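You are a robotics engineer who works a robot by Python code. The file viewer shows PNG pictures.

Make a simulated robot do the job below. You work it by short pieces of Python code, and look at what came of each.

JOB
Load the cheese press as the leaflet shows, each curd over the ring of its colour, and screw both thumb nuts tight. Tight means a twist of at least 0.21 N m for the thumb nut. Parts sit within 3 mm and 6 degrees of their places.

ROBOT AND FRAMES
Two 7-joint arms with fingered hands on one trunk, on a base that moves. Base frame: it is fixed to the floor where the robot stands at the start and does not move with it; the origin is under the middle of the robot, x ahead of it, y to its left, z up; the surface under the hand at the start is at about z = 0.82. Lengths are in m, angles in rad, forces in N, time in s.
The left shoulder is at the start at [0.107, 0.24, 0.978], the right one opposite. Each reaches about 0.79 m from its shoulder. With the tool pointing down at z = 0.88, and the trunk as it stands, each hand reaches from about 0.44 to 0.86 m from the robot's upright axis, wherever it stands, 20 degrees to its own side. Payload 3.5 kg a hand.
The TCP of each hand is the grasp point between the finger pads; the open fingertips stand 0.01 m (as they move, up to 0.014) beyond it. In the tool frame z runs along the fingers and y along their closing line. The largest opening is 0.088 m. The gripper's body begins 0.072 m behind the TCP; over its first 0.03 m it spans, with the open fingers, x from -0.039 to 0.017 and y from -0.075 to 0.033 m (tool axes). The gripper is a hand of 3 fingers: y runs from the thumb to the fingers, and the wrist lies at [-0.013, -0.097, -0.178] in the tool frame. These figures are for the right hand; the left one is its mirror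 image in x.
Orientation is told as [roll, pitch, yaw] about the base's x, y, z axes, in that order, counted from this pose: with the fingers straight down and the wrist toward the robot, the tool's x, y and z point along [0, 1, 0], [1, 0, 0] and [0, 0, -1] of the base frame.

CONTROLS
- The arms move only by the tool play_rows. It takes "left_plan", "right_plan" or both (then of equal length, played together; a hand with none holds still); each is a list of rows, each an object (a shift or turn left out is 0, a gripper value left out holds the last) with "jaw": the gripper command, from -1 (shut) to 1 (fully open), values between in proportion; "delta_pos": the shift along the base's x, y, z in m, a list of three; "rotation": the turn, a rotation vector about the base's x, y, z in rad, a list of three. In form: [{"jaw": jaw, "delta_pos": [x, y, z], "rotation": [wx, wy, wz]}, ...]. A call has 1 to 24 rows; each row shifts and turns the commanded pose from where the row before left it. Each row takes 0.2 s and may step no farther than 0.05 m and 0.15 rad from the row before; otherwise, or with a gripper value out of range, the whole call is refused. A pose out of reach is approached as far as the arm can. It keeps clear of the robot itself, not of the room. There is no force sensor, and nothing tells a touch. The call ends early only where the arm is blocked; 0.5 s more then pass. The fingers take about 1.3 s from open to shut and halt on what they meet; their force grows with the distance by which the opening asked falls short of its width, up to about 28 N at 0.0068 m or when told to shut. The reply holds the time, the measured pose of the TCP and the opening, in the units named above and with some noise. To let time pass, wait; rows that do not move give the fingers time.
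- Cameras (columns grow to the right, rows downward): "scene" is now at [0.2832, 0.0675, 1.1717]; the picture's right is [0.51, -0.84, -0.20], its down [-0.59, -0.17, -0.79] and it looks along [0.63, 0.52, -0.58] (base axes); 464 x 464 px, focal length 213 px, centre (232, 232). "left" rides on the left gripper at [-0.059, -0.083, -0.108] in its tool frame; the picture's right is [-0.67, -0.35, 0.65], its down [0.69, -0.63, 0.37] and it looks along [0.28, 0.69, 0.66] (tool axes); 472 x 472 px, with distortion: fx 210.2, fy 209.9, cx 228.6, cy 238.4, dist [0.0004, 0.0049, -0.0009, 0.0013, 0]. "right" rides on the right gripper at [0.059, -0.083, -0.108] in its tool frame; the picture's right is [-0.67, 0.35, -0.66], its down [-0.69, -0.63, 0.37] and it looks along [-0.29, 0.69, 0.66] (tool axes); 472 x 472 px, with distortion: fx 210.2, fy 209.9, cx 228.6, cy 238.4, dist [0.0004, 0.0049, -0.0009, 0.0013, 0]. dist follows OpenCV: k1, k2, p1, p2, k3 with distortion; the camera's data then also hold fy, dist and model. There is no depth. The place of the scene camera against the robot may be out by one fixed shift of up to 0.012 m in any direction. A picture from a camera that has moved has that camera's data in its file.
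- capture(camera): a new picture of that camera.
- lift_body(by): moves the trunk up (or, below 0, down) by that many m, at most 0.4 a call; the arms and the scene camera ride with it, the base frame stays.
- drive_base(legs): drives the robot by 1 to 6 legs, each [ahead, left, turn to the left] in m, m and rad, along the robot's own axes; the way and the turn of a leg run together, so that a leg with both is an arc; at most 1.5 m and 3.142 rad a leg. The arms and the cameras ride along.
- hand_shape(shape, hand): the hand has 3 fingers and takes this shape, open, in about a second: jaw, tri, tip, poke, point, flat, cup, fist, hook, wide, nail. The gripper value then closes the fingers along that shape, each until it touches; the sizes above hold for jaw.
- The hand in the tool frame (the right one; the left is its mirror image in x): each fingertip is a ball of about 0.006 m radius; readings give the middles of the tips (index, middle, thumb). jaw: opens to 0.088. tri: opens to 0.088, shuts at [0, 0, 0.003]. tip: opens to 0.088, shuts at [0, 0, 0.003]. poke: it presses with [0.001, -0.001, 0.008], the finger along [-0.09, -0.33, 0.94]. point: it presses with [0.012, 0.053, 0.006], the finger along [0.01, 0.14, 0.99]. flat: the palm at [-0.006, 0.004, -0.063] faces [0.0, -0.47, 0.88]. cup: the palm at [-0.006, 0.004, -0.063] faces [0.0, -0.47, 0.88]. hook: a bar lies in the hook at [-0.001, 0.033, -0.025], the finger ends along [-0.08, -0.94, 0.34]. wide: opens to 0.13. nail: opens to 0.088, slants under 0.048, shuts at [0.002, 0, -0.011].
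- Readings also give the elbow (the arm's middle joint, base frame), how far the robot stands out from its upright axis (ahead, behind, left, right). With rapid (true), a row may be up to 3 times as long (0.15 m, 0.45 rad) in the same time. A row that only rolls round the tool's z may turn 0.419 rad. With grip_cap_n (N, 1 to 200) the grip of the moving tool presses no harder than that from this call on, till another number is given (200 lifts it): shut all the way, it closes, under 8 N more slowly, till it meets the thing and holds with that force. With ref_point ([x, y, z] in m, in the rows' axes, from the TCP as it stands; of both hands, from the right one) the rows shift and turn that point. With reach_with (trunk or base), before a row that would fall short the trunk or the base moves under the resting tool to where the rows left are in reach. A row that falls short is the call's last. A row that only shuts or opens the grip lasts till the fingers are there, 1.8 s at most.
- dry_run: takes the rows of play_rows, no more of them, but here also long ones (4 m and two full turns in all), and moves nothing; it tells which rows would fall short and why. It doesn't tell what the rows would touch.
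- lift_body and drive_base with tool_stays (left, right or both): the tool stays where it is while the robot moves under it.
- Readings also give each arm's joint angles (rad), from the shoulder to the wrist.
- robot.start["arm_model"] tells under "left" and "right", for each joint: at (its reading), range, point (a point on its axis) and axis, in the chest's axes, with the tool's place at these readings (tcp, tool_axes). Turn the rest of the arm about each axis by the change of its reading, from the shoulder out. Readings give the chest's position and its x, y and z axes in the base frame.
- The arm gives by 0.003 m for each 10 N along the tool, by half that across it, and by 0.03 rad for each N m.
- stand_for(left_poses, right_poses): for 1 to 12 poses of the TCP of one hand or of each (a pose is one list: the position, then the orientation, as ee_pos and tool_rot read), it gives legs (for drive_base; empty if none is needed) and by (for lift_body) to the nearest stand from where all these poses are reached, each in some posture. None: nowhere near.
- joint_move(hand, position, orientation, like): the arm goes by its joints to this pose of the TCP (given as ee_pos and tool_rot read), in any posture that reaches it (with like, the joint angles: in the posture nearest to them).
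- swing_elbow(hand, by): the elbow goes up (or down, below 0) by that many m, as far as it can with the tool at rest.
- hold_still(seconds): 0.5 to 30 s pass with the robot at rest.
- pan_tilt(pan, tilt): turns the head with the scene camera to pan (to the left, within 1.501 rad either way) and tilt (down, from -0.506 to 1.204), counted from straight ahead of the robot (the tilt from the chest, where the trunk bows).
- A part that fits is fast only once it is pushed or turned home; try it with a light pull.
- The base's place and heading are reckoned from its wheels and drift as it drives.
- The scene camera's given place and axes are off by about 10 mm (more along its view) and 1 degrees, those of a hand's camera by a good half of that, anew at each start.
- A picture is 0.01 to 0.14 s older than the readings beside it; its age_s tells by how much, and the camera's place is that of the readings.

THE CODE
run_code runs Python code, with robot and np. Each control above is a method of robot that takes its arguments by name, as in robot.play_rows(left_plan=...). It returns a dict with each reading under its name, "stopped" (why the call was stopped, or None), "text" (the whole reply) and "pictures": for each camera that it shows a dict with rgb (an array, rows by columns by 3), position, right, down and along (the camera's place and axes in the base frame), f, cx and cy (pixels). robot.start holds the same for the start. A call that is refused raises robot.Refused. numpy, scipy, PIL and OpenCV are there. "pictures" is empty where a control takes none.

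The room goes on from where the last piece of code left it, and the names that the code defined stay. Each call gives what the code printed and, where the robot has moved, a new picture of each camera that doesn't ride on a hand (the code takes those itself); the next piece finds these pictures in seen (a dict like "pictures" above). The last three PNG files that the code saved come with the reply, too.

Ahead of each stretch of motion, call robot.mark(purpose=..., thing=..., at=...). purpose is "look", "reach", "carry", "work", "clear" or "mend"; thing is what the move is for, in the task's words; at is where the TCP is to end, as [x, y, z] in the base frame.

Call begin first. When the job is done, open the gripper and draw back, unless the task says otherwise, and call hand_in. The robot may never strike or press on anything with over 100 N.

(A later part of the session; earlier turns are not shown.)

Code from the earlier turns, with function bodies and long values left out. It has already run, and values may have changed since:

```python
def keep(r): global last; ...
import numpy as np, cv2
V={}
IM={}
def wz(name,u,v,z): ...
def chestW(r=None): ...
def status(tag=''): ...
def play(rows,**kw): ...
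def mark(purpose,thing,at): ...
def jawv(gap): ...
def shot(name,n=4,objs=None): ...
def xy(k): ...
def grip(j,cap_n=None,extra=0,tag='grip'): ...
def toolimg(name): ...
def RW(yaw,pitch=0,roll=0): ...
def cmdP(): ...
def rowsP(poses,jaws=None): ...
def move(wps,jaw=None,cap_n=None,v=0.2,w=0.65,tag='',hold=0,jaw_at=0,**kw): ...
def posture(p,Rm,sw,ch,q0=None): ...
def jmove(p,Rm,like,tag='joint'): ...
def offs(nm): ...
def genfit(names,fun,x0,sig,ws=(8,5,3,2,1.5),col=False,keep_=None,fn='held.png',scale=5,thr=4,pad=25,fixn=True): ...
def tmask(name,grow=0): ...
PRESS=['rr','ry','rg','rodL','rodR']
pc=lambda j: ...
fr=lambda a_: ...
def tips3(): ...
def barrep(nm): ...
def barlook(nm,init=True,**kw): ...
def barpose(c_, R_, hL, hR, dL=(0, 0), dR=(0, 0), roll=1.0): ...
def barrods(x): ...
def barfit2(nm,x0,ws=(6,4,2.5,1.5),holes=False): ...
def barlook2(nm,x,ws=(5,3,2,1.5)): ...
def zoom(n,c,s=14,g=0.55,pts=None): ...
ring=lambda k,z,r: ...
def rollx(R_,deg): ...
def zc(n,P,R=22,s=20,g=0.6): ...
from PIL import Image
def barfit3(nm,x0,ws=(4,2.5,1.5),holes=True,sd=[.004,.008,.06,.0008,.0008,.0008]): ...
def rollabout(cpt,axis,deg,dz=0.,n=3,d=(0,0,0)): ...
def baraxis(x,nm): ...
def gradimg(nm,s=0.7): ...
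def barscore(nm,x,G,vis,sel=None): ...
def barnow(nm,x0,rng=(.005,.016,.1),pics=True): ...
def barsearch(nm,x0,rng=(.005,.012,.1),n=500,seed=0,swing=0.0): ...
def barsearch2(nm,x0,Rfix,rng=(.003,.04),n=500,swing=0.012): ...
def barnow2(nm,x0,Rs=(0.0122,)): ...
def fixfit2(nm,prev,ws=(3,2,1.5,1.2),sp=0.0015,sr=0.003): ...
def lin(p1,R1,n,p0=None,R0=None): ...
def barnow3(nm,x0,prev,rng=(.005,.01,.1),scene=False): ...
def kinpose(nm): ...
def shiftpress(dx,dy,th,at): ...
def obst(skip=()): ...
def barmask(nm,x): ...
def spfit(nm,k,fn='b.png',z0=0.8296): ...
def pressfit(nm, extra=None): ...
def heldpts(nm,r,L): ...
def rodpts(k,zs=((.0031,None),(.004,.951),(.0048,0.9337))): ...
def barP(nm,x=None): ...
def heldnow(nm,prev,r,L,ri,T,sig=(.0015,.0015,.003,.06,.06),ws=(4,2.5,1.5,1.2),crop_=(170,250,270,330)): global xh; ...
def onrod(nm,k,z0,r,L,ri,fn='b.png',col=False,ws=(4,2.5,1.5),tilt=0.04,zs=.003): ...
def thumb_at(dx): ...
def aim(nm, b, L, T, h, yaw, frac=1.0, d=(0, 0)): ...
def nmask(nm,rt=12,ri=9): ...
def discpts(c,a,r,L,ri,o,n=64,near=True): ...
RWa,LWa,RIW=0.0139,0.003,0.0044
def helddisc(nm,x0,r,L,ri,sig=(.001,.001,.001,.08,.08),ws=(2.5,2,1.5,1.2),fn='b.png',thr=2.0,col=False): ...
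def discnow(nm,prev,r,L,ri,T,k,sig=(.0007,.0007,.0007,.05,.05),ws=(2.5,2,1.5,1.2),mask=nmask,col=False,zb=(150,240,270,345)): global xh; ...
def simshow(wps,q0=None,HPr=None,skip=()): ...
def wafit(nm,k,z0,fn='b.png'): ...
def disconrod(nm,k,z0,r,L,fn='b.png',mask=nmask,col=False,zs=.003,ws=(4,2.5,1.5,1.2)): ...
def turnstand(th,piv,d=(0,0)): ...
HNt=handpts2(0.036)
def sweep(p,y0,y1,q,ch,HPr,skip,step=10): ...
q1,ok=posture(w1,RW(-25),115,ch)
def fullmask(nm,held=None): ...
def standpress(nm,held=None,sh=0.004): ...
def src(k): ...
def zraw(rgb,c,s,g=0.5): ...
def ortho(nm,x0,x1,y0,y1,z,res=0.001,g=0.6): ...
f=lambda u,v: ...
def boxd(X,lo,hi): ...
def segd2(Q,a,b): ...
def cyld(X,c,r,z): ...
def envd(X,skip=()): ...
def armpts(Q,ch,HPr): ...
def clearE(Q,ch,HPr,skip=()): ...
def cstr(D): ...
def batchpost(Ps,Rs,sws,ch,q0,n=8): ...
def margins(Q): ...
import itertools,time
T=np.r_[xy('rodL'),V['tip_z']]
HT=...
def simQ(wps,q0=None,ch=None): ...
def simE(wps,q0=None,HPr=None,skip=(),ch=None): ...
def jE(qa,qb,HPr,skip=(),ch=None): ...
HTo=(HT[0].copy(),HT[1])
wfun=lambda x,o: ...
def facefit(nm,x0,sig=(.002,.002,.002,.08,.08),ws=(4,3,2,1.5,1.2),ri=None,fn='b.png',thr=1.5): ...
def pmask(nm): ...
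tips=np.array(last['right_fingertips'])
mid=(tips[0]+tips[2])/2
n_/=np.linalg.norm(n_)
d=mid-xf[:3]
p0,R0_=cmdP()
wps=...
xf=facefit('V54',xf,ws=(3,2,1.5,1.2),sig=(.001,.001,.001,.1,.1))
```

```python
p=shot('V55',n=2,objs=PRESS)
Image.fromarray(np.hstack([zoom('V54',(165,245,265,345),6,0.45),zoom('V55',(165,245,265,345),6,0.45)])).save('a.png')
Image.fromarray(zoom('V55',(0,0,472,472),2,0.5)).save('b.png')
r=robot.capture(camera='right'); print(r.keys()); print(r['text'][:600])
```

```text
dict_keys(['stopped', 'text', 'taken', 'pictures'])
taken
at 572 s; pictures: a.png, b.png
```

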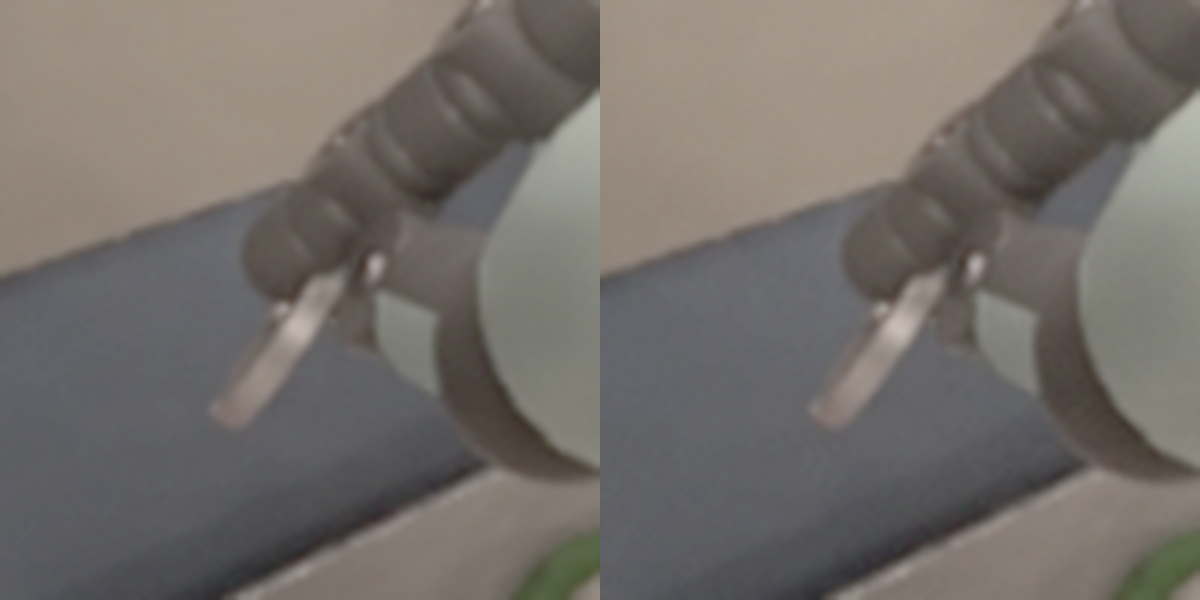

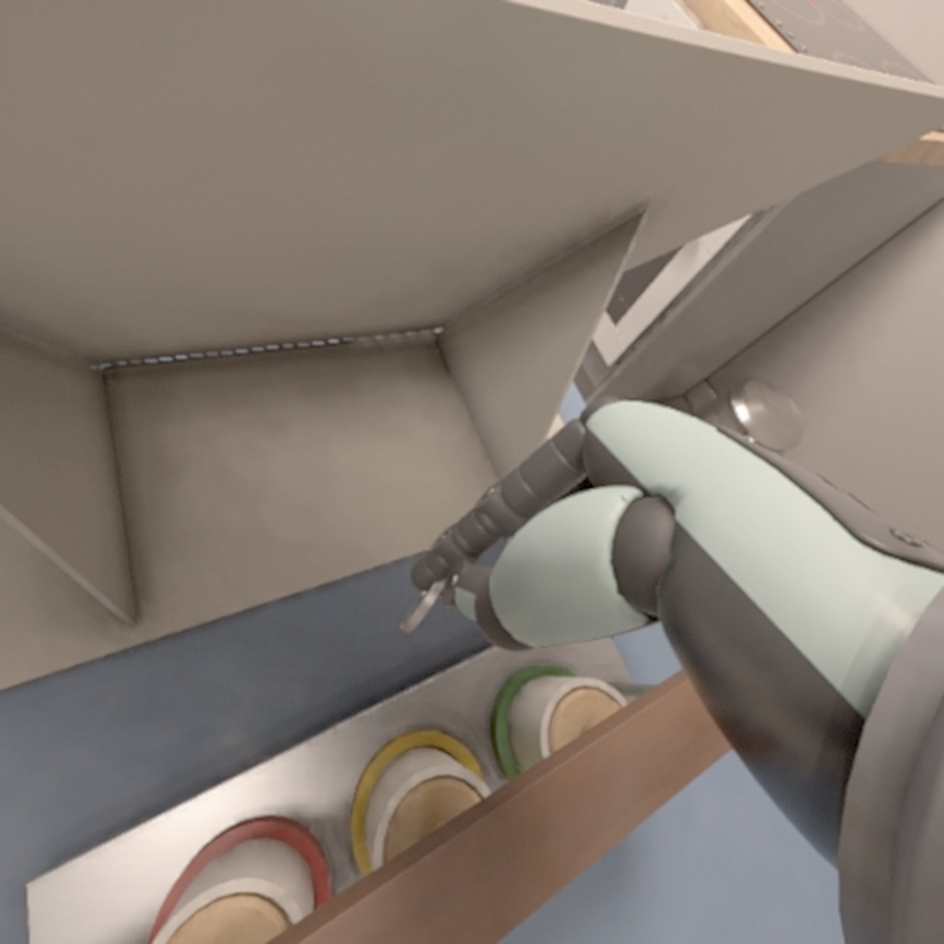

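```python
Image.fromarray(np.hstack([zoom('V37',(170,240,280,345),6,0.5),zoom('V24',(170,240,280,345),6,0.5)])).save('a.png')
Image.fromarray(ortho('V35',-0.05,0.7,-0.3,0.7,0.83,g=0.6)).save('b.png')
for k in ('V20','V21','V22','V23','V24','V25','V26','V27','V28','V29','V30','V31','V32','V33','V34','V35','V36','V37','V38','V39','V40','V41'):
    if k in IM: print(k,IM[k]['r']['time_s'],kinpose(k)[0].round(3),IM[k]['r']['right_finger_gap'],IM[k]['r']['right_fingertips'])
```

```text
V20 473.4 [0.372 0.468 0.837] 0.0401 [[0.0017, 0.0248, -0.0119], [-0.0075, -0.0024, -0.0395], [-0.0001, -0.0259, -0.0115]]
V21 474.9 [0.371 0.468 0.824] 0.0406 [[0.0015, 0.0263, -0.0109], [-0.0075, -0.0024, -0.0395], [-0.0005, -0.0266, -0.0119]]
V22 477.0 [0.372 0.469 0.857] 0.0211 [[0.0016, 0.0158, -0.01], [-0.0067, -0.0031, -0.044], [0.0017, -0.0194, -0.0106]]
V23 483.8 [0.373 0.896 0.982] 0.0 [[0.0047, 0.0017, -0.0103], [-0.0068, -0.0019, -0.0479], [0.002, -0.0058, -0.0124]]
V24 487.1 [0.379 0.717 1.032] 0.0402 [[0.0, 0.0258, -0.0106], [-0.0076, -0.0032, -0.0407], [-0.0004, -0.0276, -0.0104]]
V25 489.8 [0.358 0.557 0.849] 0.0402 [[0.0, 0.0258, -0.0106], [-0.0076, -0.0032, -0.0407], [-0.0004, -0.0276, -0.0104]]
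V26 491.2 [0.346 0.57  0.824] 0.0402 [[0.0, 0.0258, -0.0106], [-0.0076, -0.0032, -0.0407], [-0.0004, -0.0276, -0.0104]]
V27 494.2 [0.347 0.566 0.817] 0.0193 [[0.002, 0.0141, -0.0097], [-0.0074, -0.0028, -0.0456], [0.002, -0.0196, -0.011]]
V28 495.9 [0.348 0.566 0.826] 0.0192 [[0.002, 0.0141, -0.0097], [-0.007, -0.0019, -0.049], [0.002, -0.0196, -0.011]]
V29 498.4 [0.348 0.566 0.825] 0.0192 [[0.002, 0.0141, -0.0097], [-0.007, -0.0019, -0.049], [0.002, -0.0196, -0.011]]
V30 503.2 [0.377 0.614 0.983] 0.0192 [[0.002, 0.0141, -0.0097], [-0.007, -0.0019, -0.049], [0.002, -0.0184, -0.0113]]
V31 504.7 [0.376 0.612 0.976] 0.0189 [[0.002, 0.0141, -0.0097], [-0.007, -0.0019, -0.049], [0.0006, -0.0177, -0.0118]]
V32 505.6 [0.377 0.614 0.974] 0.019 [[0.002, 0.0141, -0.0097], [-0.007, -0.0019, -0.049], [0.0006, -0.0177, -0.0118]]
V33 507.0 [0.377 0.615 0.967] 0.0189 [[0.002, 0.0141, -0.0097], [-0.007, -0.0019, -0.049], [0.0013, -0.0185, -0.0108]]
V34 509.4 [0.375 0.614 0.953] 0.0401 [[0.0004, 0.0258, -0.0112], [-0.007, -0.0038, -0.0427], [-0.0004, -0.0273, -0.0103]]
V35 513.7 [0.349 0.06  0.861] 0.0406 [[0.0004, 0.0258, -0.0112], [-0.0066, -0.0031, -0.0395], [-0.0004, -0.0273, -0.0103]]
V36 515.0 [0.336 0.06  0.833] 0.0406 [[0.0004, 0.0258, -0.0112], [-0.0066, -0.0031, -0.0395], [-0.0004, -0.0273, -0.0103]]
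V37 518.6 [0.338 0.059 0.847] 0.0192 [[0.002, 0.015, -0.0093], [-0.0067, -0.0033, -0.0468], [0.0012, -0.0177, -0.0109]]
V38 522.0 [0.209 0.09  0.84 ] 0.0183 [[0.002, 0.015, -0.0093], [-0.0067, -0.0018, -0.0494], [0.0022, -0.0188, -0.0101]]
V39 526.2 [0.209 0.089 0.849] 0.0778 [[0.0051, 0.0489, 0.0033], [-0.0087, 0.0435, 0.0039], [0.0008, -0.0493, 0.0008]]
V40 530.6 [0.211 0.088 0.84 ] 0.0422 [[0.0053, 0.0287, 0.0024], [-0.0089, 0.0271, 0.0031], [-0.0002, -0.0264, 0.0029]]
V41 533.4 [0.221 0.095 0.874] 0.0195 [[0.0051, 0.0146, 0.0038], [-0.0089, 0.0158, 0.0035], [0.0005, -0.0169, 0.0022]]
at 572 s; pictures: a.png, b.png
```

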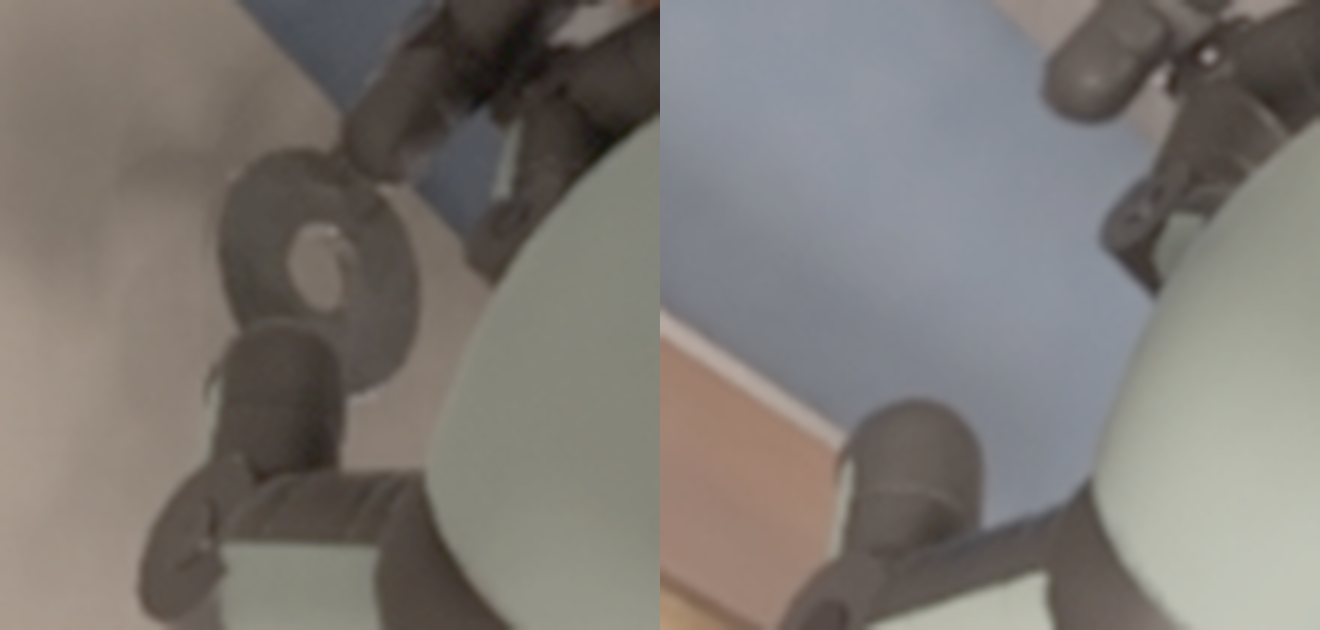

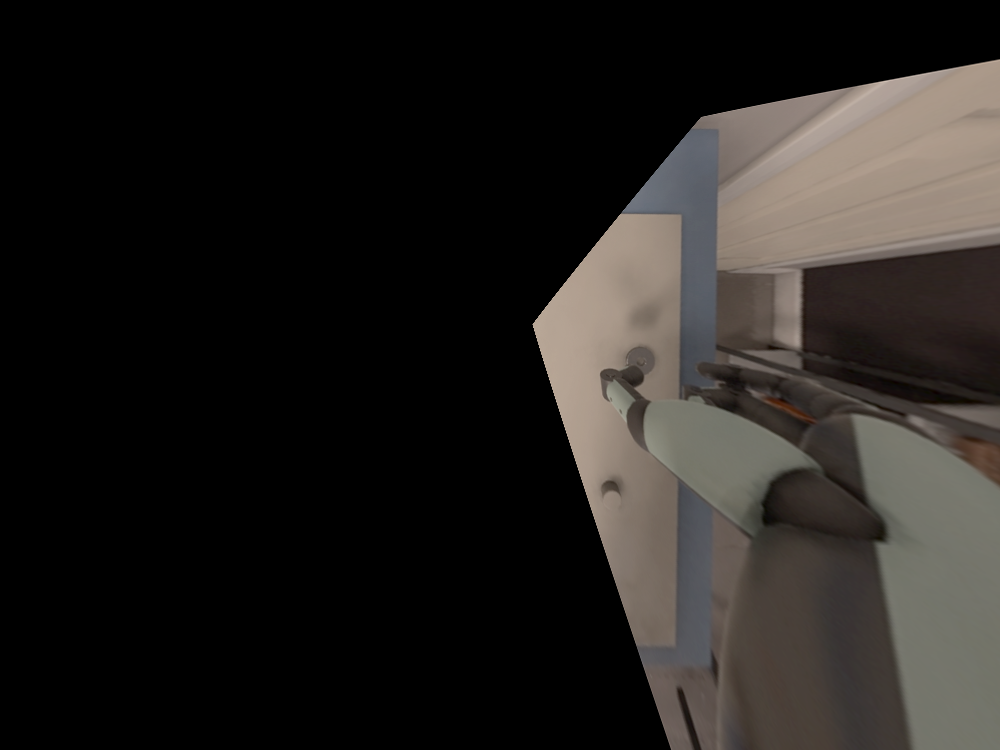

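```python
nm='V55'; m=np.zeros((472,472),np.uint8); cv2.fillPoly(m,[np.array([(204,288),(210,296),(216,293),(222,287),(222,300),(230,306),(260,330),(330,330),(300,220),(222,263)],np.int32)],1); IM[nm]['mask']=m>0
tips=np.array(last['right_fingertips']); mid=(tips[0]+tips[2])/2; pt,Rt=toolimg(nm); n0=(tips[0]-tips[2]); n0/=np.linalg.norm(n0)
def cf(x):
    n_=np.array([1,x[0],x[1]]); n_/=np.linalg.norm(n_); e1=np.array([0,0,1.])-n_*n_[2]; e1/=np.linalg.norm(e1); e2=np.cross(n_,e1); return mid+x[2]*(np.cos(x[3])*e1+np.sin(x[3])*e2)+x[4]*n_,n_
best=[]
for ny,nz in ((-0.45,0.22),(-0.3,0.5),(-0.2,0.3)):
    x=genfit([nm],lambda x,o:discpts(pt+Rt@cf(x)[0],Rt@cf(x)[1],RWa,LWa,None,o,near=False),[ny,nz,0.011,0.7,0],[.15,.15,.001,.3,.001],ws=(4,3,2,1.5,1.2),fn='b.png',thr=1.5,pad=14); print(cf(x)); best.append(np.array(Image.open('b.png').resize((400,450))))
Image.fromarray(np.hstack(best)).save('b.png')
ch=chestW(); qn=np.array(last['right_joint angles'])
HN=(HNt[0],HNt[1])
for pt_ in ([0.225,0.78],[0.272,0.74],[0.275,0.80],[0.49,0.80]):
    C=list(itertools.product(range(40,181,10),range(45,121,15)))
    Q,ok=batchpost([np.r_[pt_,0.816]]*len(C),[RW(c[0]) for c in C],[c[1] for c in C],ch,qn); D,sw=clearE(Q,ch,HN,('table',)); cl=np.min(list(D.values()),0); mg=margins(Q)
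    sc=np.where(ok,np.minimum(cl,mg*0.15),-1); print(pt_)
    for i in np.argsort(-sc)[:3]: print('   ',C[i],round(sc[i],3),cstr({k:v[i] for k,v in D.items()}),'mg %.2f'%mg[i],Q[i].round(2))
```

```text
fit [-0.4816  0.2651  0.0102  0.5611 -0.0012] sd [0.0404 0.0374 0.0009 0.0727 0.0008] n 16 res 0.37
(array([-0.0081, -0.0046,  0.0082]), array([ 0.8763, -0.4221,  0.2323]))
fit [-0.4011  0.4407  0.0106  0.5514 -0.0007] sd [0.0206 0.0153 0.0009 0.0776 0.0004] n 12 res 0.14
(array([-0.0088, -0.0048,  0.0081]), array([ 0.8591, -0.3446,  0.3786]))
fit [-0.2005  0.3337  0.0104  0.7417 -0.0015] sd [0.0222 0.0139 0.0008 0.1297 0.0005] n 16 res 0.31
(array([-0.008 , -0.0073,  0.0068]), array([ 0.9319, -0.1869,  0.311 ]))
[0.225, 0.78]
    (140, 75) 0.024 leaf 0.035 gus 0.031 press 0.024 rodR 0.063 mg 0.64 [-0.43  1.18 -0.23  1.57  2.22 -0.81 -1.34]
    (140, 60) 0.024 leaf 0.047 gus 0.031 press 0.024 rodR 0.068 mg 0.36 [-0.33  1.35 -0.51  1.58  2.5  -0.63 -1.57]
    (150, 75) 0.018 leaf 0.040 gus 0.050 press 0.018 rodR 0.067 mg 0.57 [-0.36  1.2  -0.28  1.52  2.29 -0.95 -1.45]
[0.272, 0.74]
    (110, 90) 0.009 leaf 0.016 gus 0.014 press 0.009 rodR 0.017 mg 0.48 [-0.67  0.88  0.18  1.62  1.86 -0.78 -0.93]
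    (110, 75) 0.009 leaf 0.030 gus 0.014 press 0.009 rodR 0.017 mg 0.46 [-0.69  1.06  0.    1.62  2.04 -0.56 -1.06]
    (110, 60) 0.009 leaf 0.044 gus 0.014 press 0.009 rodR 0.017 mg 0.46 [-0.67  1.24 -0.2   1.62  2.4  -0.36 -1.36]
[0.275, 0.8]
    (90, 75) 0.018 leaf 0.023 gus 0.032 press 0.018 rodR 0.063 mg 0.61 [-0.54  1.15 -0.17  1.67  1.19 -0.32  0.04]
    (90, 45) 0.018 leaf 0.040 gus 0.032 press 0.018 rodR 0.066 mg 0.59 [-0.26  1.48 -0.78  1.69  2.27  0.17 -0.94]
    (90, 60) 0.018 leaf 0.035 gus 0.032 press 0.018 rodR 0.065 mg 0.69 [-0.46  1.33 -0.41  1.68  0.67 -0.14  0.65]
[0.49, 0.8]
    (80, 45) -0.015 leaf 0.041 press -0.015 rodR 0.050 mg -0.06 [ 0.14  1.23 -1.01  0.51 -2.93 -0.77 -1.42]
    (80, 120) -0.015 leaf -0.005 gus 0.061 press -0.015 rodR 0.031 mg 0.46 [ 0.02  0.95  0.35  0.5   1.92 -1.02 -1.01]
    (80, 90) -0.015 leaf 0.015 press -0.015 rodR 0.037 mg 0.44 [ 0.    1.07 -0.15  0.5   2.42 -0.87 -1.12]
at 572 s; pictures: b.png
```

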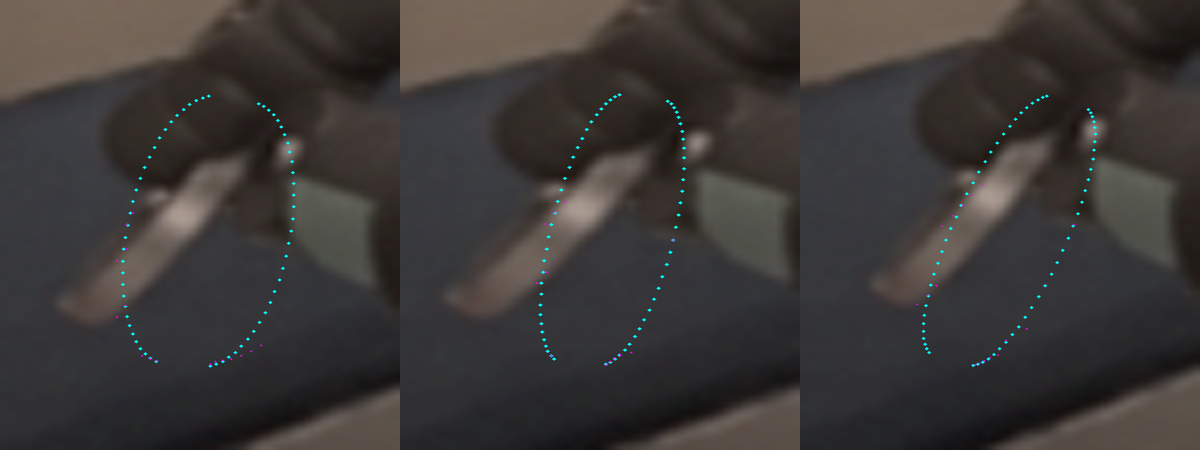

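```python
x=genfit([nm],lambda x,o:discpts(pt+Rt@cf(x)[0],Rt@cf(x)[1],RWa,LWa,None,o,near=False),[0.15,0.38,0.011,0.7,0],[.1,.1,.001,.3,.001],ws=(4,3,2,1.5,1.2),fn='b.png',thr=1.5,pad=14); cw,nw=cf(x); print(cw,nw)
for pt_ in itertools.product((0.195,0.205,0.215),(0.75,0.77,0.79)):
    C=list(itertools.product(range(120,181,5),(60,70)))
    Q,ok=batchpost([np.r_[pt_,0.819]]*len(C),[RW(c[0]) for c in C],[c[1] for c in C],ch,qn); D,sw=clearE(Q,ch,HN,('table',)); cl=np.min(list(D.values()),0); mg=margins(Q)
    sc=np.where(ok,np.minimum(cl,mg*0.15),-1); i=np.argmax(sc); print(pt_,C[i],round(sc[i],3),cstr({k:v[i] for k,v in D.items()}),'mg %.2f'%mg[i],Q[i].round(2))
C=list(itertools.product(range(110,181,10),range(-20,41,10),range(-30,41,10)))
Rs=np.array([RW(*c) for c in C]); Q,ok=batchpost([np.array([0.205,0.775,0.837])-R_@cw for R_ in Rs],Rs,[68]*len(C),ch,qn); D,sw=clearE(Q,ch,HTo,('table',)); cl=np.min(list(D.values()),0); mg=margins(Q)
ns=np.array([nw,(nw+[0.28,0.95,0.13])/np.linalg.norm(nw+[0.28,0.95,0.13]),[0.28,0.95,0.13]]); inc=np.degrees(np.arcsin(Rs[:,2]@ns.T)); sc=np.where(ok&(cl>0.022)&(mg>0.3),np.maximum(inc.min(1),(-inc).min(1)),-99)
for i in np.argsort(-sc)[:10]: print(C[i],inc[i].round(0),cstr({k:v[i] for k,v in D.items()}),'mg %.2f'%mg[i])
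```

```text
fit [0.166  0.4205 0.011  0.6909 0.0001] sd [0.0153 0.0092 0.001  0.2992 0.0002] n 30 res 0.15
[-0.0049 -0.0086  0.0079] [0.9112 0.1512 0.3831]
(0.195, 0.75) (170, 60) 0.038 leaf 0.041 gus 0.045 press 0.038 rodR 0.069 mg 0.42 [-0.24  1.38 -0.6   1.62  2.44 -0.93 -1.74]
(0.195, 0.77) (160, 60) 0.039 leaf 0.039 gus 0.039 press 0.040 mg 0.40 [-0.22  1.38 -0.62  1.62  2.46 -0.8  -1.67]
(0.195, 0.79) (160, 60) 0.04 leaf 0.040 gus 0.051 press 0.040 mg 0.37 [-0.1   1.39 -0.72  1.58  2.49 -0.8  -1.66]
(0.205, 0.75) (160, 70) 0.032 leaf 0.038 gus 0.037 press 0.032 rodR 0.069 mg 0.55 [-0.42  1.25 -0.32  1.61  2.31 -0.97 -1.56]
(0.205, 0.77) (155, 70) 0.033 leaf 0.038 gus 0.038 press 0.033 mg 0.55 [-0.36  1.26 -0.37  1.6   2.31 -0.9  -1.51]
(0.205, 0.79) (150, 70) 0.036 leaf 0.037 gus 0.040 press 0.036 mg 0.55 [-0.3   1.27 -0.42  1.59  2.31 -0.82 -1.45]
(0.215, 0.75) (150, 70) 0.028 leaf 0.038 gus 0.029 press 0.028 rodR 0.059 mg 0.56 [-0.49  1.23 -0.25  1.61  2.3  -0.88 -1.5 ]
(0.215, 0.77) (145, 70) 0.028 leaf 0.038 gus 0.028 press 0.030 rodR 0.068 mg 0.57 [-0.43  1.24 -0.3   1.61  2.29 -0.79 -1.43]
(0.215, 0.79) (145, 70) 0.03 leaf 0.040 gus 0.038 press 0.030 mg 0.55 [-0.34  1.27 -0.38  1.58  2.31 -0.78 -1.42]
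(180, 0, -30) [-52. -38. -15.] leaf 0.032 gus 0.047 press 0.031 rodR 0.048 mg 0.35
(170, 10, 10) [-14. -17. -14.] leaf 0.022 gus 0.054 mg 0.69
(130, 10, 10) [-14. -17. -14.] leaf 0.025 gus 0.030 mg 0.75
(160, 10, 10) [-14. -17. -14.] leaf 0.026 gus 0.047 mg 0.70
(150, 10, 10) [-14. -17. -14.] leaf 0.027 gus 0.043 mg 0.74
(140, 10, 10) [-14. -17. -14.] leaf 0.027 gus 0.038 mg 0.78
(170, 0, -20) [-42. -32. -13.] leaf 0.029 gus 0.036 press 0.055 rodR 0.068 mg 0.52
(180, 0, -20) [-42. -32. -13.] leaf 0.033 gus 0.056 press 0.035 rodR 0.055 mg 0.45
(170, 0, -10) [-32. -25. -10.] leaf 0.032 gus 0.049 press 0.053 mg 0.53
(160, 0, -10) [-32. -25. -10.] leaf 0.029 gus 0.030 press 0.063 mg 0.60
at 572 s; pictures: b.png
```

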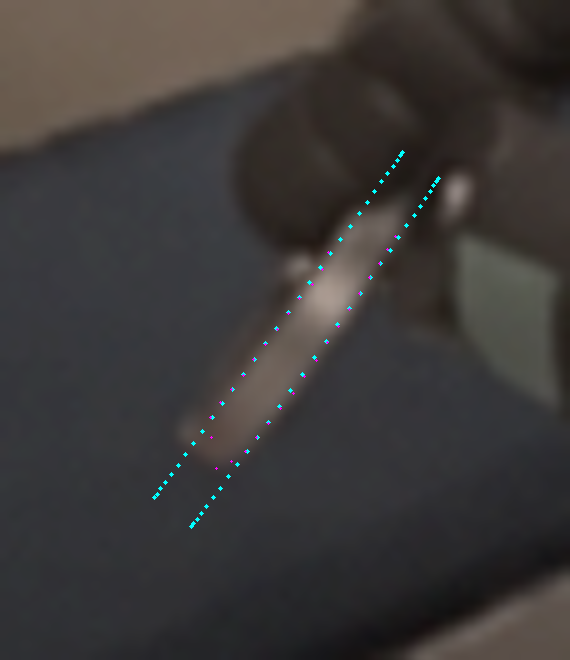

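```python
cw=np.array([-0.0058,-0.0065,0.0095]); Rd=RW(162,4,-8); nW=Rd@nw; dn=np.array([0,0,-1.])+nW*nW[2]; dn/=np.linalg.norm(dn); low=Rd@cw+dn*RWa-[0,0,0.0007]; print(nW,low)
Pd=np.array([0.206,0.787,0.8255])-low
wps=[(np.array([0.235,0.775,0.90]),RW(150,10,6)),(Pd+[0.004,0,0.022],Rd),(Pd,Rd,0.03)]
simE([w_[:2] for w_ in wps],None,HTo,('table',))
Q=simQ([w_[:2] for w_ in wps]); D,sw=clearE(Q,chestW(),HTo,('table',)); assert min(v.min() for v in D.values())>0.018
mark('mend','washer',Pd); move(wps,v=0.09,hold=1); print(last['right_fingertips'])
shot('V56',objs=PRESS); Image.fromarray(zoom('V56',(150,235,280,355),8,0.5)).save('a.png')
```

```text
[-0.3723 -0.7718 -0.5156] [ 0.012   0.011  -0.0207]
[0.235 0.775 0.9  ] leaf 0.034 gus 0.061 press 0.067 | mg 0.35 sw 75 [-0.5   1.37 -0.05  1.76  2.16 -1.13 -0.96]
[0.198 0.776 0.868] leaf 0.015 gus 0.045 press 0.068 | mg 0.59 sw 83 [-0.56  1.16  0.    1.84  2.01 -1.05 -1.32]
[0.194 0.776 0.846] leaf 0.015 gus 0.036 | mg 0.61 sw 85 [-0.52  1.11 -0.05  1.79  1.97 -1.04 -1.35]
Traceback (most recent call last):
  File "code413", line 5, in <module>
    Q=simQ([w_[:2] for w_ in wps]); D,sw=clearE(Q,chestW(),HTo,('table',)); assert min(v.min() for v in D.values())>0.018
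                                                                                   ^^^^^^^^^^^^^^^^^^^^^^^^^^^^^^^^^^^^^^
AssertionError
at 572 s; pictures: none, as the robot has not moved
```

```python
Pd=np.array([0.210,0.787,0.8255])-low; P1=Pd+[0.008,0,0.035]
q1,ok=posture(P1,Rd,63,ch,qn); D=jE(qn,q1,HTo,('table',)); assert ok and min(v.min() for v in D.values())>0.022
Q=simQ([(Pd,Rd)],q1); D,sw=clearE(Q,chestW(),HTo,('table',)); print(cstr(D)); assert min(v.min() for v in D.values())>0.022
mark('mend','washer',Pd); jmove(P1,Rd,q1); print(last['right_fingertips'])
shot('V56',objs=PRESS); Image.fromarray(zoom('V56',(150,235,280,355),8,0.5)).save('a.png')
```

```text
joint leaf 0.016 gus 0.054 press 0.066 dev 0.009 zmin 0.881 dq 0.89 mg 0.31 sw 62 [-0.55  1.47 -0.21  1.85  2.27 -0.74 -1.56]
Traceback (most recent call last):
  File "code414", line 2, in <module>
    q1,ok=posture(P1,Rd,63,ch,qn); D=jE(qn,q1,HTo,('table',)); assert ok and min(v.min() for v in D.values())>0.022
                                                                      ^^^^^^^^^^^^^^^^^^^^^^^^^^^^^^^^^^^^^^^^^^^^^
AssertionError
at 572 s; pictures: none, as the robot has not moved
```

```python
def lowof(Rd):
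    nW=Rd@nw; dn=np.array([0,0,-1.])+nW*nW[2]; dn/=np.linalg.norm(dn); return Rd@cw+dn*RWa-[0,0,0.0007]
for c in ((162,-4,-5),(170,-3,-12),(165,-2,-8),(160,0,0),(170,0,-8)):
    Rd=RW(*c); Pd=np.array([0.212,0.787,0.8255])-lowof(Rd); P1=Pd+[0.012,0,0.03]; print(c,np.degrees(np.arcsin(Rd[2]@ns.T)).round(0))
    q1,ok=posture(P1,Rd,63,ch,qn); D=jE(qn,q1,HTo,('table',)); simE([(Pd,Rd)],q1,HTo,('table',))
```

```text
(162, -4, -5) [-27. -18.  -5.]
joint leaf 0.034 press 0.053 rodR 0.066 dev 0.005 zmin 0.878 dq 1.07 mg 0.27 sw 62 [-0.47  1.43 -0.28  1.69  2.59 -0.92 -1.75]
[0.201 0.777 0.848] leaf 0.036 gus 0.052 press 0.045 rodR 0.067 | mg 0.30 sw 64 [-0.39  1.35 -0.36  1.65  2.51 -0.9  -1.74]
(170, -3, -12) [-34. -24.  -8.]
joint leaf 0.035 press 0.041 rodR 0.053 dev 0.007 zmin 0.876 dq 1.26 mg 0.28 sw 62 [-0.52  1.42 -0.24  1.71  2.58 -0.92 -1.94]
[0.202 0.773 0.846] leaf 0.037 gus 0.055 press 0.039 rodR 0.055 | mg 0.31 sw 64 [-0.44  1.34 -0.33  1.67  2.5  -0.89 -1.93]
(165, -2, -8) [-30. -22.  -8.]
joint leaf 0.032 gus 0.069 press 0.053 rodR 0.065 dev 0.006 zmin 0.877 dq 1.11 mg 0.31 sw 62 [-0.5   1.44 -0.25  1.72  2.53 -0.88 -1.79]
[0.201 0.776 0.847] leaf 0.033 gus 0.051 press 0.051 rodR 0.066 | mg 0.36 sw 64 [-0.42  1.35 -0.34  1.68  2.44 -0.86 -1.78]
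(160, 0, 0) [-23. -18.  -7.]
joint leaf 0.031 gus 0.065 press 0.056 dev 0.006 zmin 0.879 dq 0.87 mg 0.31 sw 62 [-0.39  1.47 -0.34  1.71  2.49 -0.93 -1.54]
[0.201 0.779 0.849] leaf 0.033 gus 0.056 press 0.054 | mg 0.41 sw 64 [-0.32  1.38 -0.42  1.67  2.4  -0.9  -1.53]
(170, 0, -8) [-30. -23. -10.]
joint leaf 0.031 press 0.050 rodR 0.064 dev 0.007 zmin 0.877 dq 1.11 mg 0.31 sw 62 [-0.46  1.45 -0.28  1.73  2.48 -0.92 -1.79]
[0.202 0.775 0.847] leaf 0.033 gus 0.059 press 0.047 rodR 0.065 | mg 0.41 sw 64 [-0.38  1.37 -0.37  1.69  2.39 -0.9  -1.77]
at 572 s; pictures: none, as the robot has not moved
```

```python
Rd=RW(168,0,-9); Pd=np.array([0.212,0.787,0.8255])-lowof(Rd); P1=Pd+[0.010,0,0.028]
q1,ok=posture(P1,Rd,63,ch,qn); D=jE(qn,q1,HTo,('table',)); assert ok and min(v.min() for v in D.values())>0.025
mark('mend','washer',Pd); jmove(P1,Rd,q1); print(last['right_fingertips'])
shot('V56',objs=PRESS); Image.fromarray(zoom('V56',(150,235,280,355),8,0.5)).save('a.png')
```

```text
joint leaf 0.030 gus 0.070 press 0.053 rodR 0.066 dev 0.007 zmin 0.875 dq 1.12 mg 0.31 sw 62 [-0.49  1.44 -0.26  1.74  2.47 -0.87 -1.79]
joint t 573.3 tcp [0.2121 0.7747 0.8743] yaw 168.1 err mm [ 0.7  0.1 -0.2] mrad [ 3. -1. -2.] gap 0.0002 q [-0.5   1.42 -0.24  1.74  2.45 -0.89 -1.78] sw 63 clr 0.054 
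[[0.0039, -0.007, 0.0], [-0.0061, -0.0015, -0.0487], [-0.0021, 0.0053, -0.0016]]
at 574 s; pictures: scene, a.png
```

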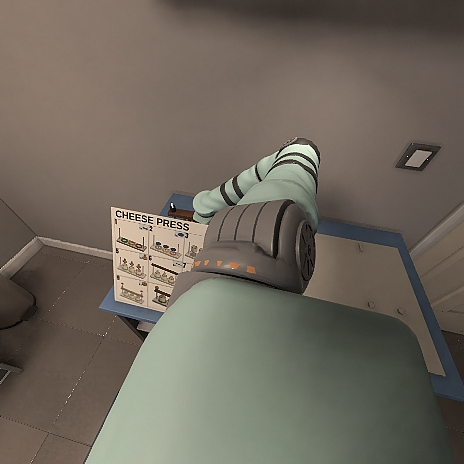

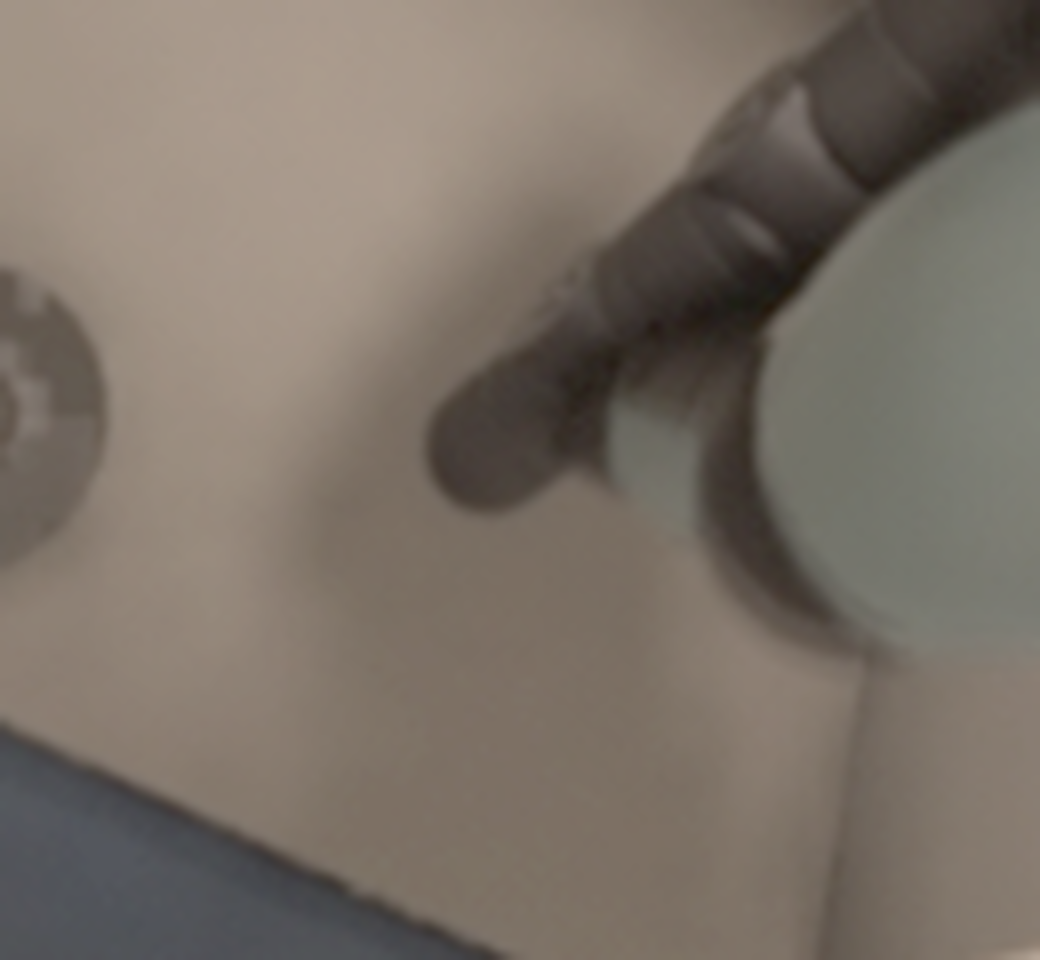

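```python
shot('V57',objs=PRESS); Image.fromarray(zoom('V57',(0,0,472,472),2,0.5)).save('a.png'); Image.fromarray(zoom('V56',(0,0,472,472),2,0.5)).save('b.png')
```

```text
at 577 s; pictures: a.png, b.png
```

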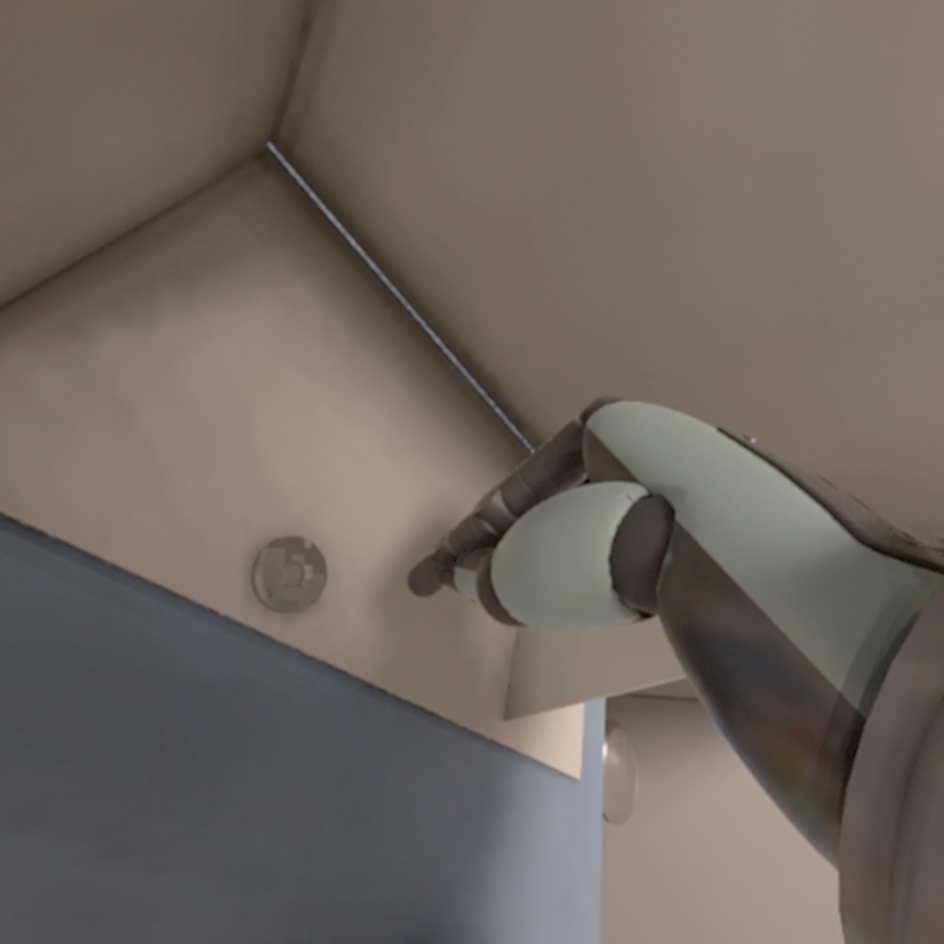

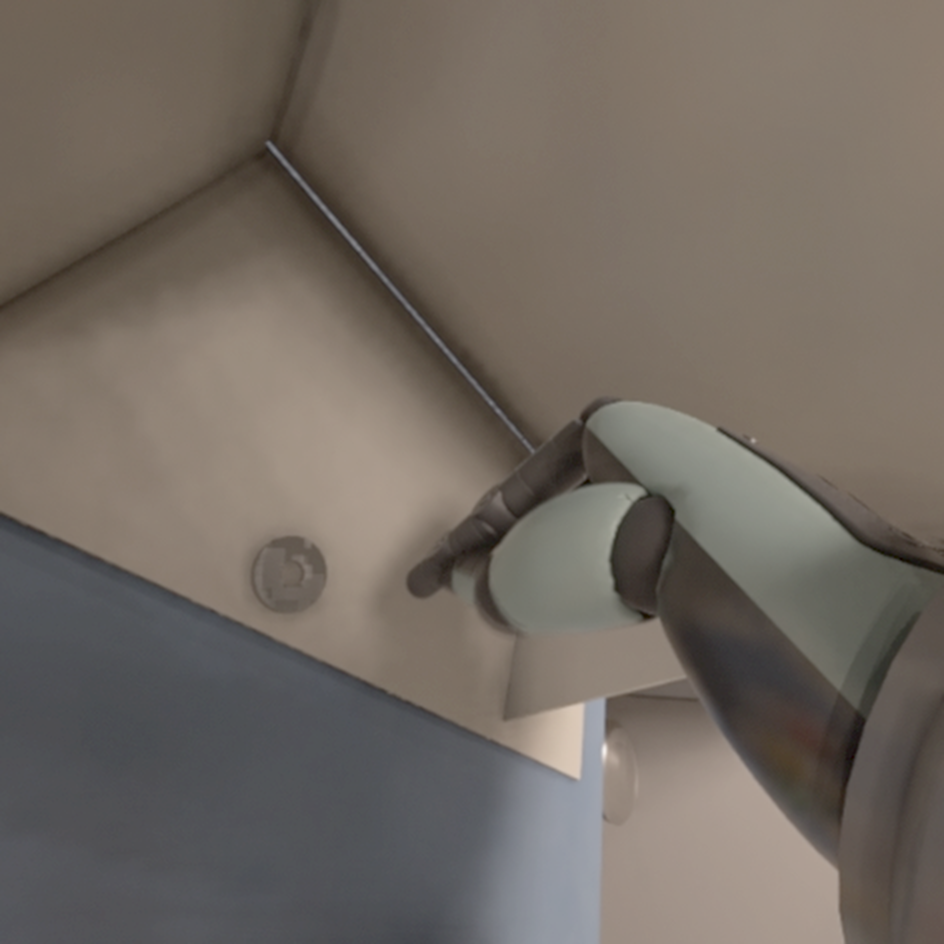

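```python
nm='V57'; c0=wz(nm,144.5,287,0.827); IM[nm]['mask']=None
x=genfit([nm],lambda x,o:discpts(np.r_[x[:2],x[2]+LWa/2],[0,0,1.],RWa,LWa,None,o,near=False),[*c0[:2],0.8245],[.004,.004,.002],ws=(4,2.5,1.5),fn='b.png',thr=1.5)
Wf=x.copy(); qn=np.array(last['right_joint angles']); ch=chestW()
C=list(itertools.product(range(120,181,5),(55,63,70)))
Q,ok=batchpost([np.r_[Wf[:2],0.819]]*len(C),[RW(c[0]) for c in C],[c[1] for c in C],ch,qn); D,sw=clearE(Q,ch,HN,('table',)); cl=np.min(list(D.values()),0); mg=margins(Q)
sc=np.where(ok,np.minimum(cl,mg*0.15),-1)
for i in np.argsort(-sc)[:5]: print(C[i],round(sc[i],3),cstr({k:v[i] for k,v in D.items()}),'mg %.2f'%mg[i],Q[i].round(2))
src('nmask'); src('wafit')
```

```text
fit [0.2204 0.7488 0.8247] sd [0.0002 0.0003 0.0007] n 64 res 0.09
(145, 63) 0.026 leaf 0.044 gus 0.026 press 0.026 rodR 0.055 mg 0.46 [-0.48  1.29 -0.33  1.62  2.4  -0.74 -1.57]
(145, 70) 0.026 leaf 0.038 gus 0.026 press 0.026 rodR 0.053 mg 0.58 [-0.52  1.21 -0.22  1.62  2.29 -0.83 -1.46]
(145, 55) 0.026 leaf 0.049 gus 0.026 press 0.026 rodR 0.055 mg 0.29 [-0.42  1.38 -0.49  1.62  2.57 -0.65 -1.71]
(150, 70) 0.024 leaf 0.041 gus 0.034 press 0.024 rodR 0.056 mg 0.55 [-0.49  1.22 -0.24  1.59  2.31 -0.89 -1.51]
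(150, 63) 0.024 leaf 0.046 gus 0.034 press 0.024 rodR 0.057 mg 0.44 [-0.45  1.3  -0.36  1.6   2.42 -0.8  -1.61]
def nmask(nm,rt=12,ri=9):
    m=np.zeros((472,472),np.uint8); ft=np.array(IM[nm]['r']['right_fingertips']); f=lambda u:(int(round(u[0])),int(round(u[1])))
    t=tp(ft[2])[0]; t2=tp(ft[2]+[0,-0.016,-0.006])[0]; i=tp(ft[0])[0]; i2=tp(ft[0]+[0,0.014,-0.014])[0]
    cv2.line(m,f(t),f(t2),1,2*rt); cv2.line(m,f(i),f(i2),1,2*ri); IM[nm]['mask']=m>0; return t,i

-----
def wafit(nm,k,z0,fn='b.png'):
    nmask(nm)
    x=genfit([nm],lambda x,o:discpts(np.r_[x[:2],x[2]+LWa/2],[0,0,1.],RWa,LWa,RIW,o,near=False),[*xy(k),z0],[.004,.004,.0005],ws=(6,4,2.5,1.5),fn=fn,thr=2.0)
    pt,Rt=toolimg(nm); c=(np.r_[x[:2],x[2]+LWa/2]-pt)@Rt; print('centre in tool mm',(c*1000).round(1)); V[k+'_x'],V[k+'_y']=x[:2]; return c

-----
at 577 s; pictures: b.png
```

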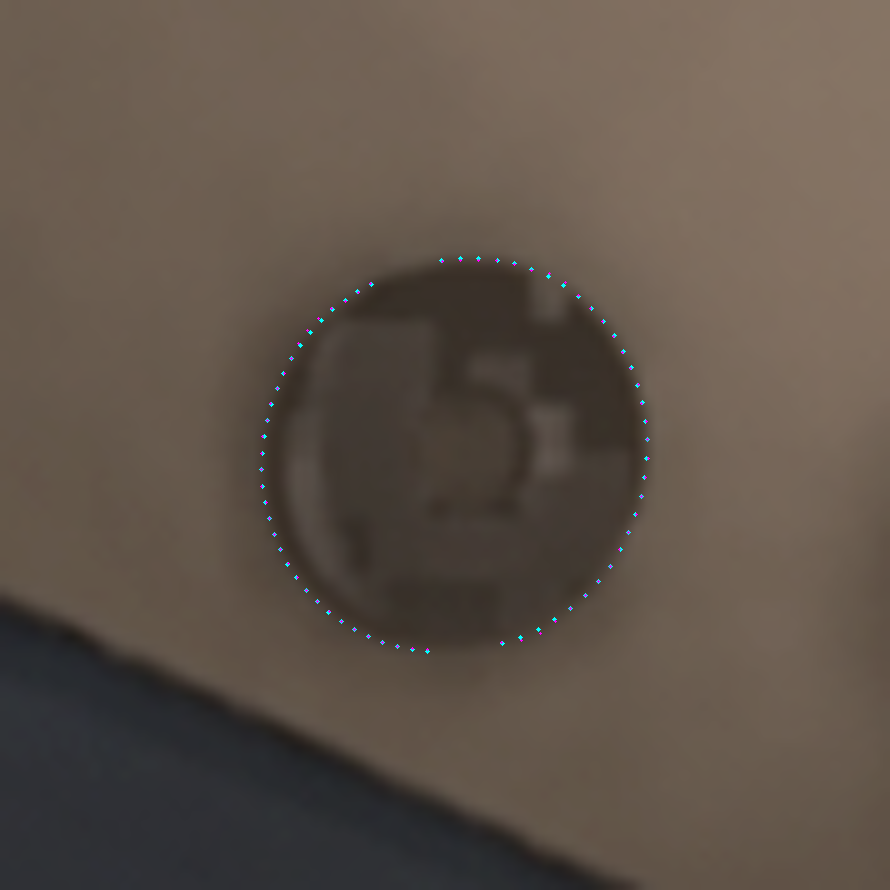

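```python
Rg=RW(143); V['w2_x'],V['w2_y']=Wf[:2]; ZF=0.8247; cW=np.r_[Wf[:2],ZF+LWa/2]
pg=cW-Rg@np.array([0.0014,-0.0008,0.003]); T=np.r_[xy('rodL'),V['tip_z']]
wps=[(pg+[0,0.004,0.022],Rg),(pg,Rg,0.04)]
q_=simE([w_[:2] for w_ in wps]+[(pg-[0,0,0.011],Rg)],None,HN,('table',))
q_=simE([(pg+[0.003,0.004,0.05],Rg),(np.array([0.255,0.775,0.94]),Rg),(np.array([0.32,0.85,1.005]),RW(135)),(T+[0,0,0.03],RW(130)),(T+[0,0,-0.022],RW(130))],q_,HN,('table','rodL'))
mark('mend','washer',pg-[0,0,0.01])
keep(robot.hand_shape(shape='nail',hand='right')); print(last['right_fingertips'])
move(wps,jaw=jawv(0.037),v=0.05,w=0.4,hold=1); print(last['right_fingertips'],cstr(clearE(np.array(last['right_joint angles']),chestW(),HN,('table',))[0]))
shot('V58',objs=PRESS); c=wafit('V58','w2',ZF); print(offs('V58')[0])
```

```text
[0.221 0.754 0.851] leaf 0.033 gus 0.033 press 0.047 rodR 0.064 | mg 0.39 sw 57 [-0.55  1.41 -0.29  1.72  2.48 -0.66 -1.55]
[0.221 0.75  0.829] leaf 0.047 gus 0.026 press 0.033 rodR 0.059 | mg 0.40 sw 59 [-0.51  1.34 -0.34  1.66  2.45 -0.68 -1.57]
[0.221 0.75  0.818] leaf 0.044 gus 0.023 press 0.027 rodR 0.055 | mg 0.43 sw 60 [-0.48  1.31 -0.37  1.62  2.43 -0.69 -1.58]
[0.224 0.754 0.879] leaf 0.041 gus 0.026 press 0.032 rodR 0.059 | mg 0.32 sw 55 [-0.66  1.49 -0.19  1.78  2.54 -0.66 -1.56]
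[0.255 0.775 0.94 ] leaf 0.038 gus 0.052 press 0.056 | mg 0.25 sw 59 [-0.84  1.53  0.14  1.76  2.61 -0.85 -1.43]
[0.32  0.85  1.005] leaf 0.040 press 0.053 | mg 0.25 sw 74 [-0.54  1.54  0.16  1.5   2.61 -1.15 -1.08]
[0.373 0.897 1.005] press 0.059 | mg 0.25 sw 83 [-0.06  1.47 -0.14  1.16  2.59 -1.34 -1.01]
[0.373 0.897 0.953] press 0.007 | mg 0.29 sw 86 [ 0.01  1.35 -0.2   1.06  2.51 -1.32 -1.08]
[[0.0006, 0.048, 0.0016], [-0.0072, -0.0031, -0.0402], [-0.0014, -0.0429, 0.0022]]
 t 580.5 tcp [0.2191 0.7486 0.8291] yaw 143.1 err mm [-1.4 -1.7 -0.1] mrad [ 1. -1. -1.] gap 0.0367 q [-0.52  1.34 -0.33  1.66  2.45 -0.68 -1.58] sw 59 clr 0.052 
[[0.0013, 0.0238, -0.0112], [-0.0072, -0.003, -0.0392], [0.0007, -0.0253, -0.0114]] leaf 0.047 gus 0.026 press 0.032 rodR 0.057
fit [0.2203 0.7488 0.8244] sd [0.0001 0.0003 0.0004] n 120 res 0.13
centre in tool mm [0.7 0.6 2.8]
[ 0.0007 -0.0013 -0.0004]
at 580 s; pictures: scene, b.png
```

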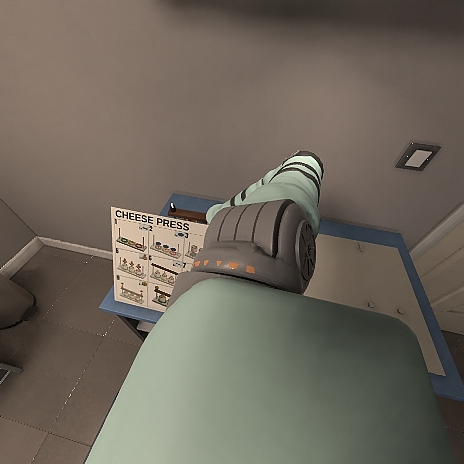

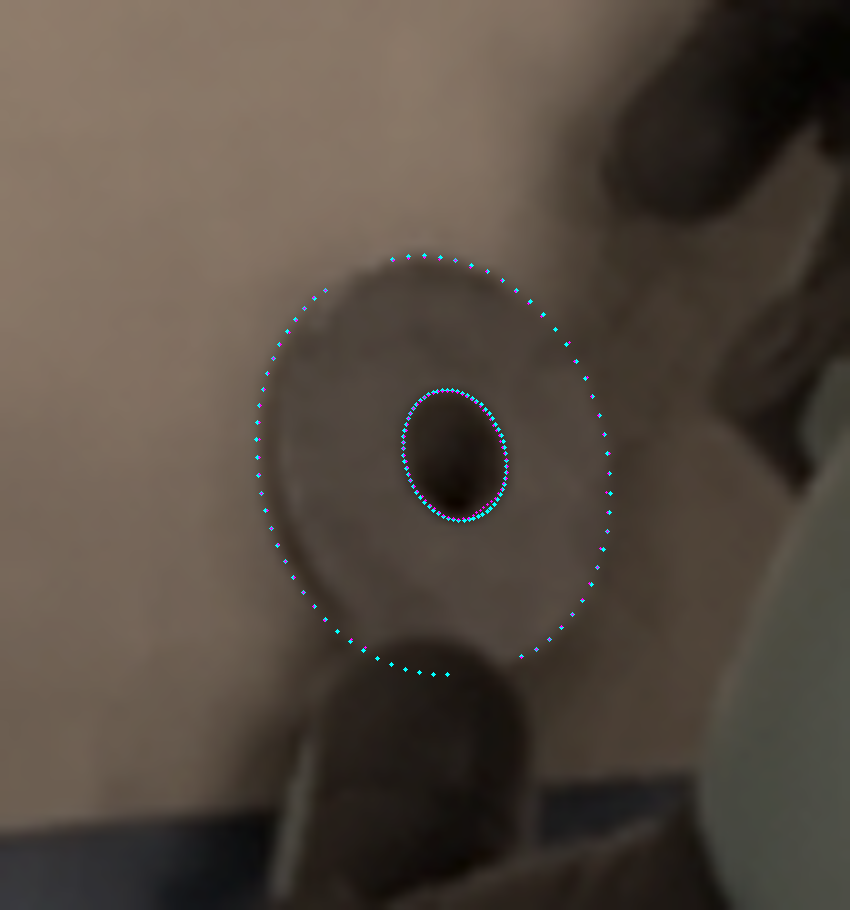

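```python
p0,R0_=cmdP(); d=R0_@np.array([c[0]-0.0013,c[1]+0.0009,0])
play(rowsP([(p0+d+[0,0,-h*1e-3],R0_) for h in (2,5.5,8.5,10.5,11.8)])); status('down'); print(last['right_fingertips'])
shot('V59',objs=PRESS); c=wafit('V59','w2',ZF)
```

```text
down t 581.6 tcp [0.2203 0.752  0.8183] yaw 143.1 err mm [0.6 0.3 0.9] mrad [-1. -1. -1.] gap 0.037 q [-0.48  1.31 -0.36  1.62  2.43 -0.7  -1.58] sw 60 clr 0.049 
[[0.0013, 0.0238, -0.0112], [-0.0072, -0.003, -0.0392], [0.0007, -0.0253, -0.0114]]
fit [0.2205 0.7475 0.8241] sd [0.0001 0.0004 0.0004] n 128 res 0.22
centre in tool mm [ 2.6 -1.4 -7.9]
at 582 s; pictures: scene, b.png
```

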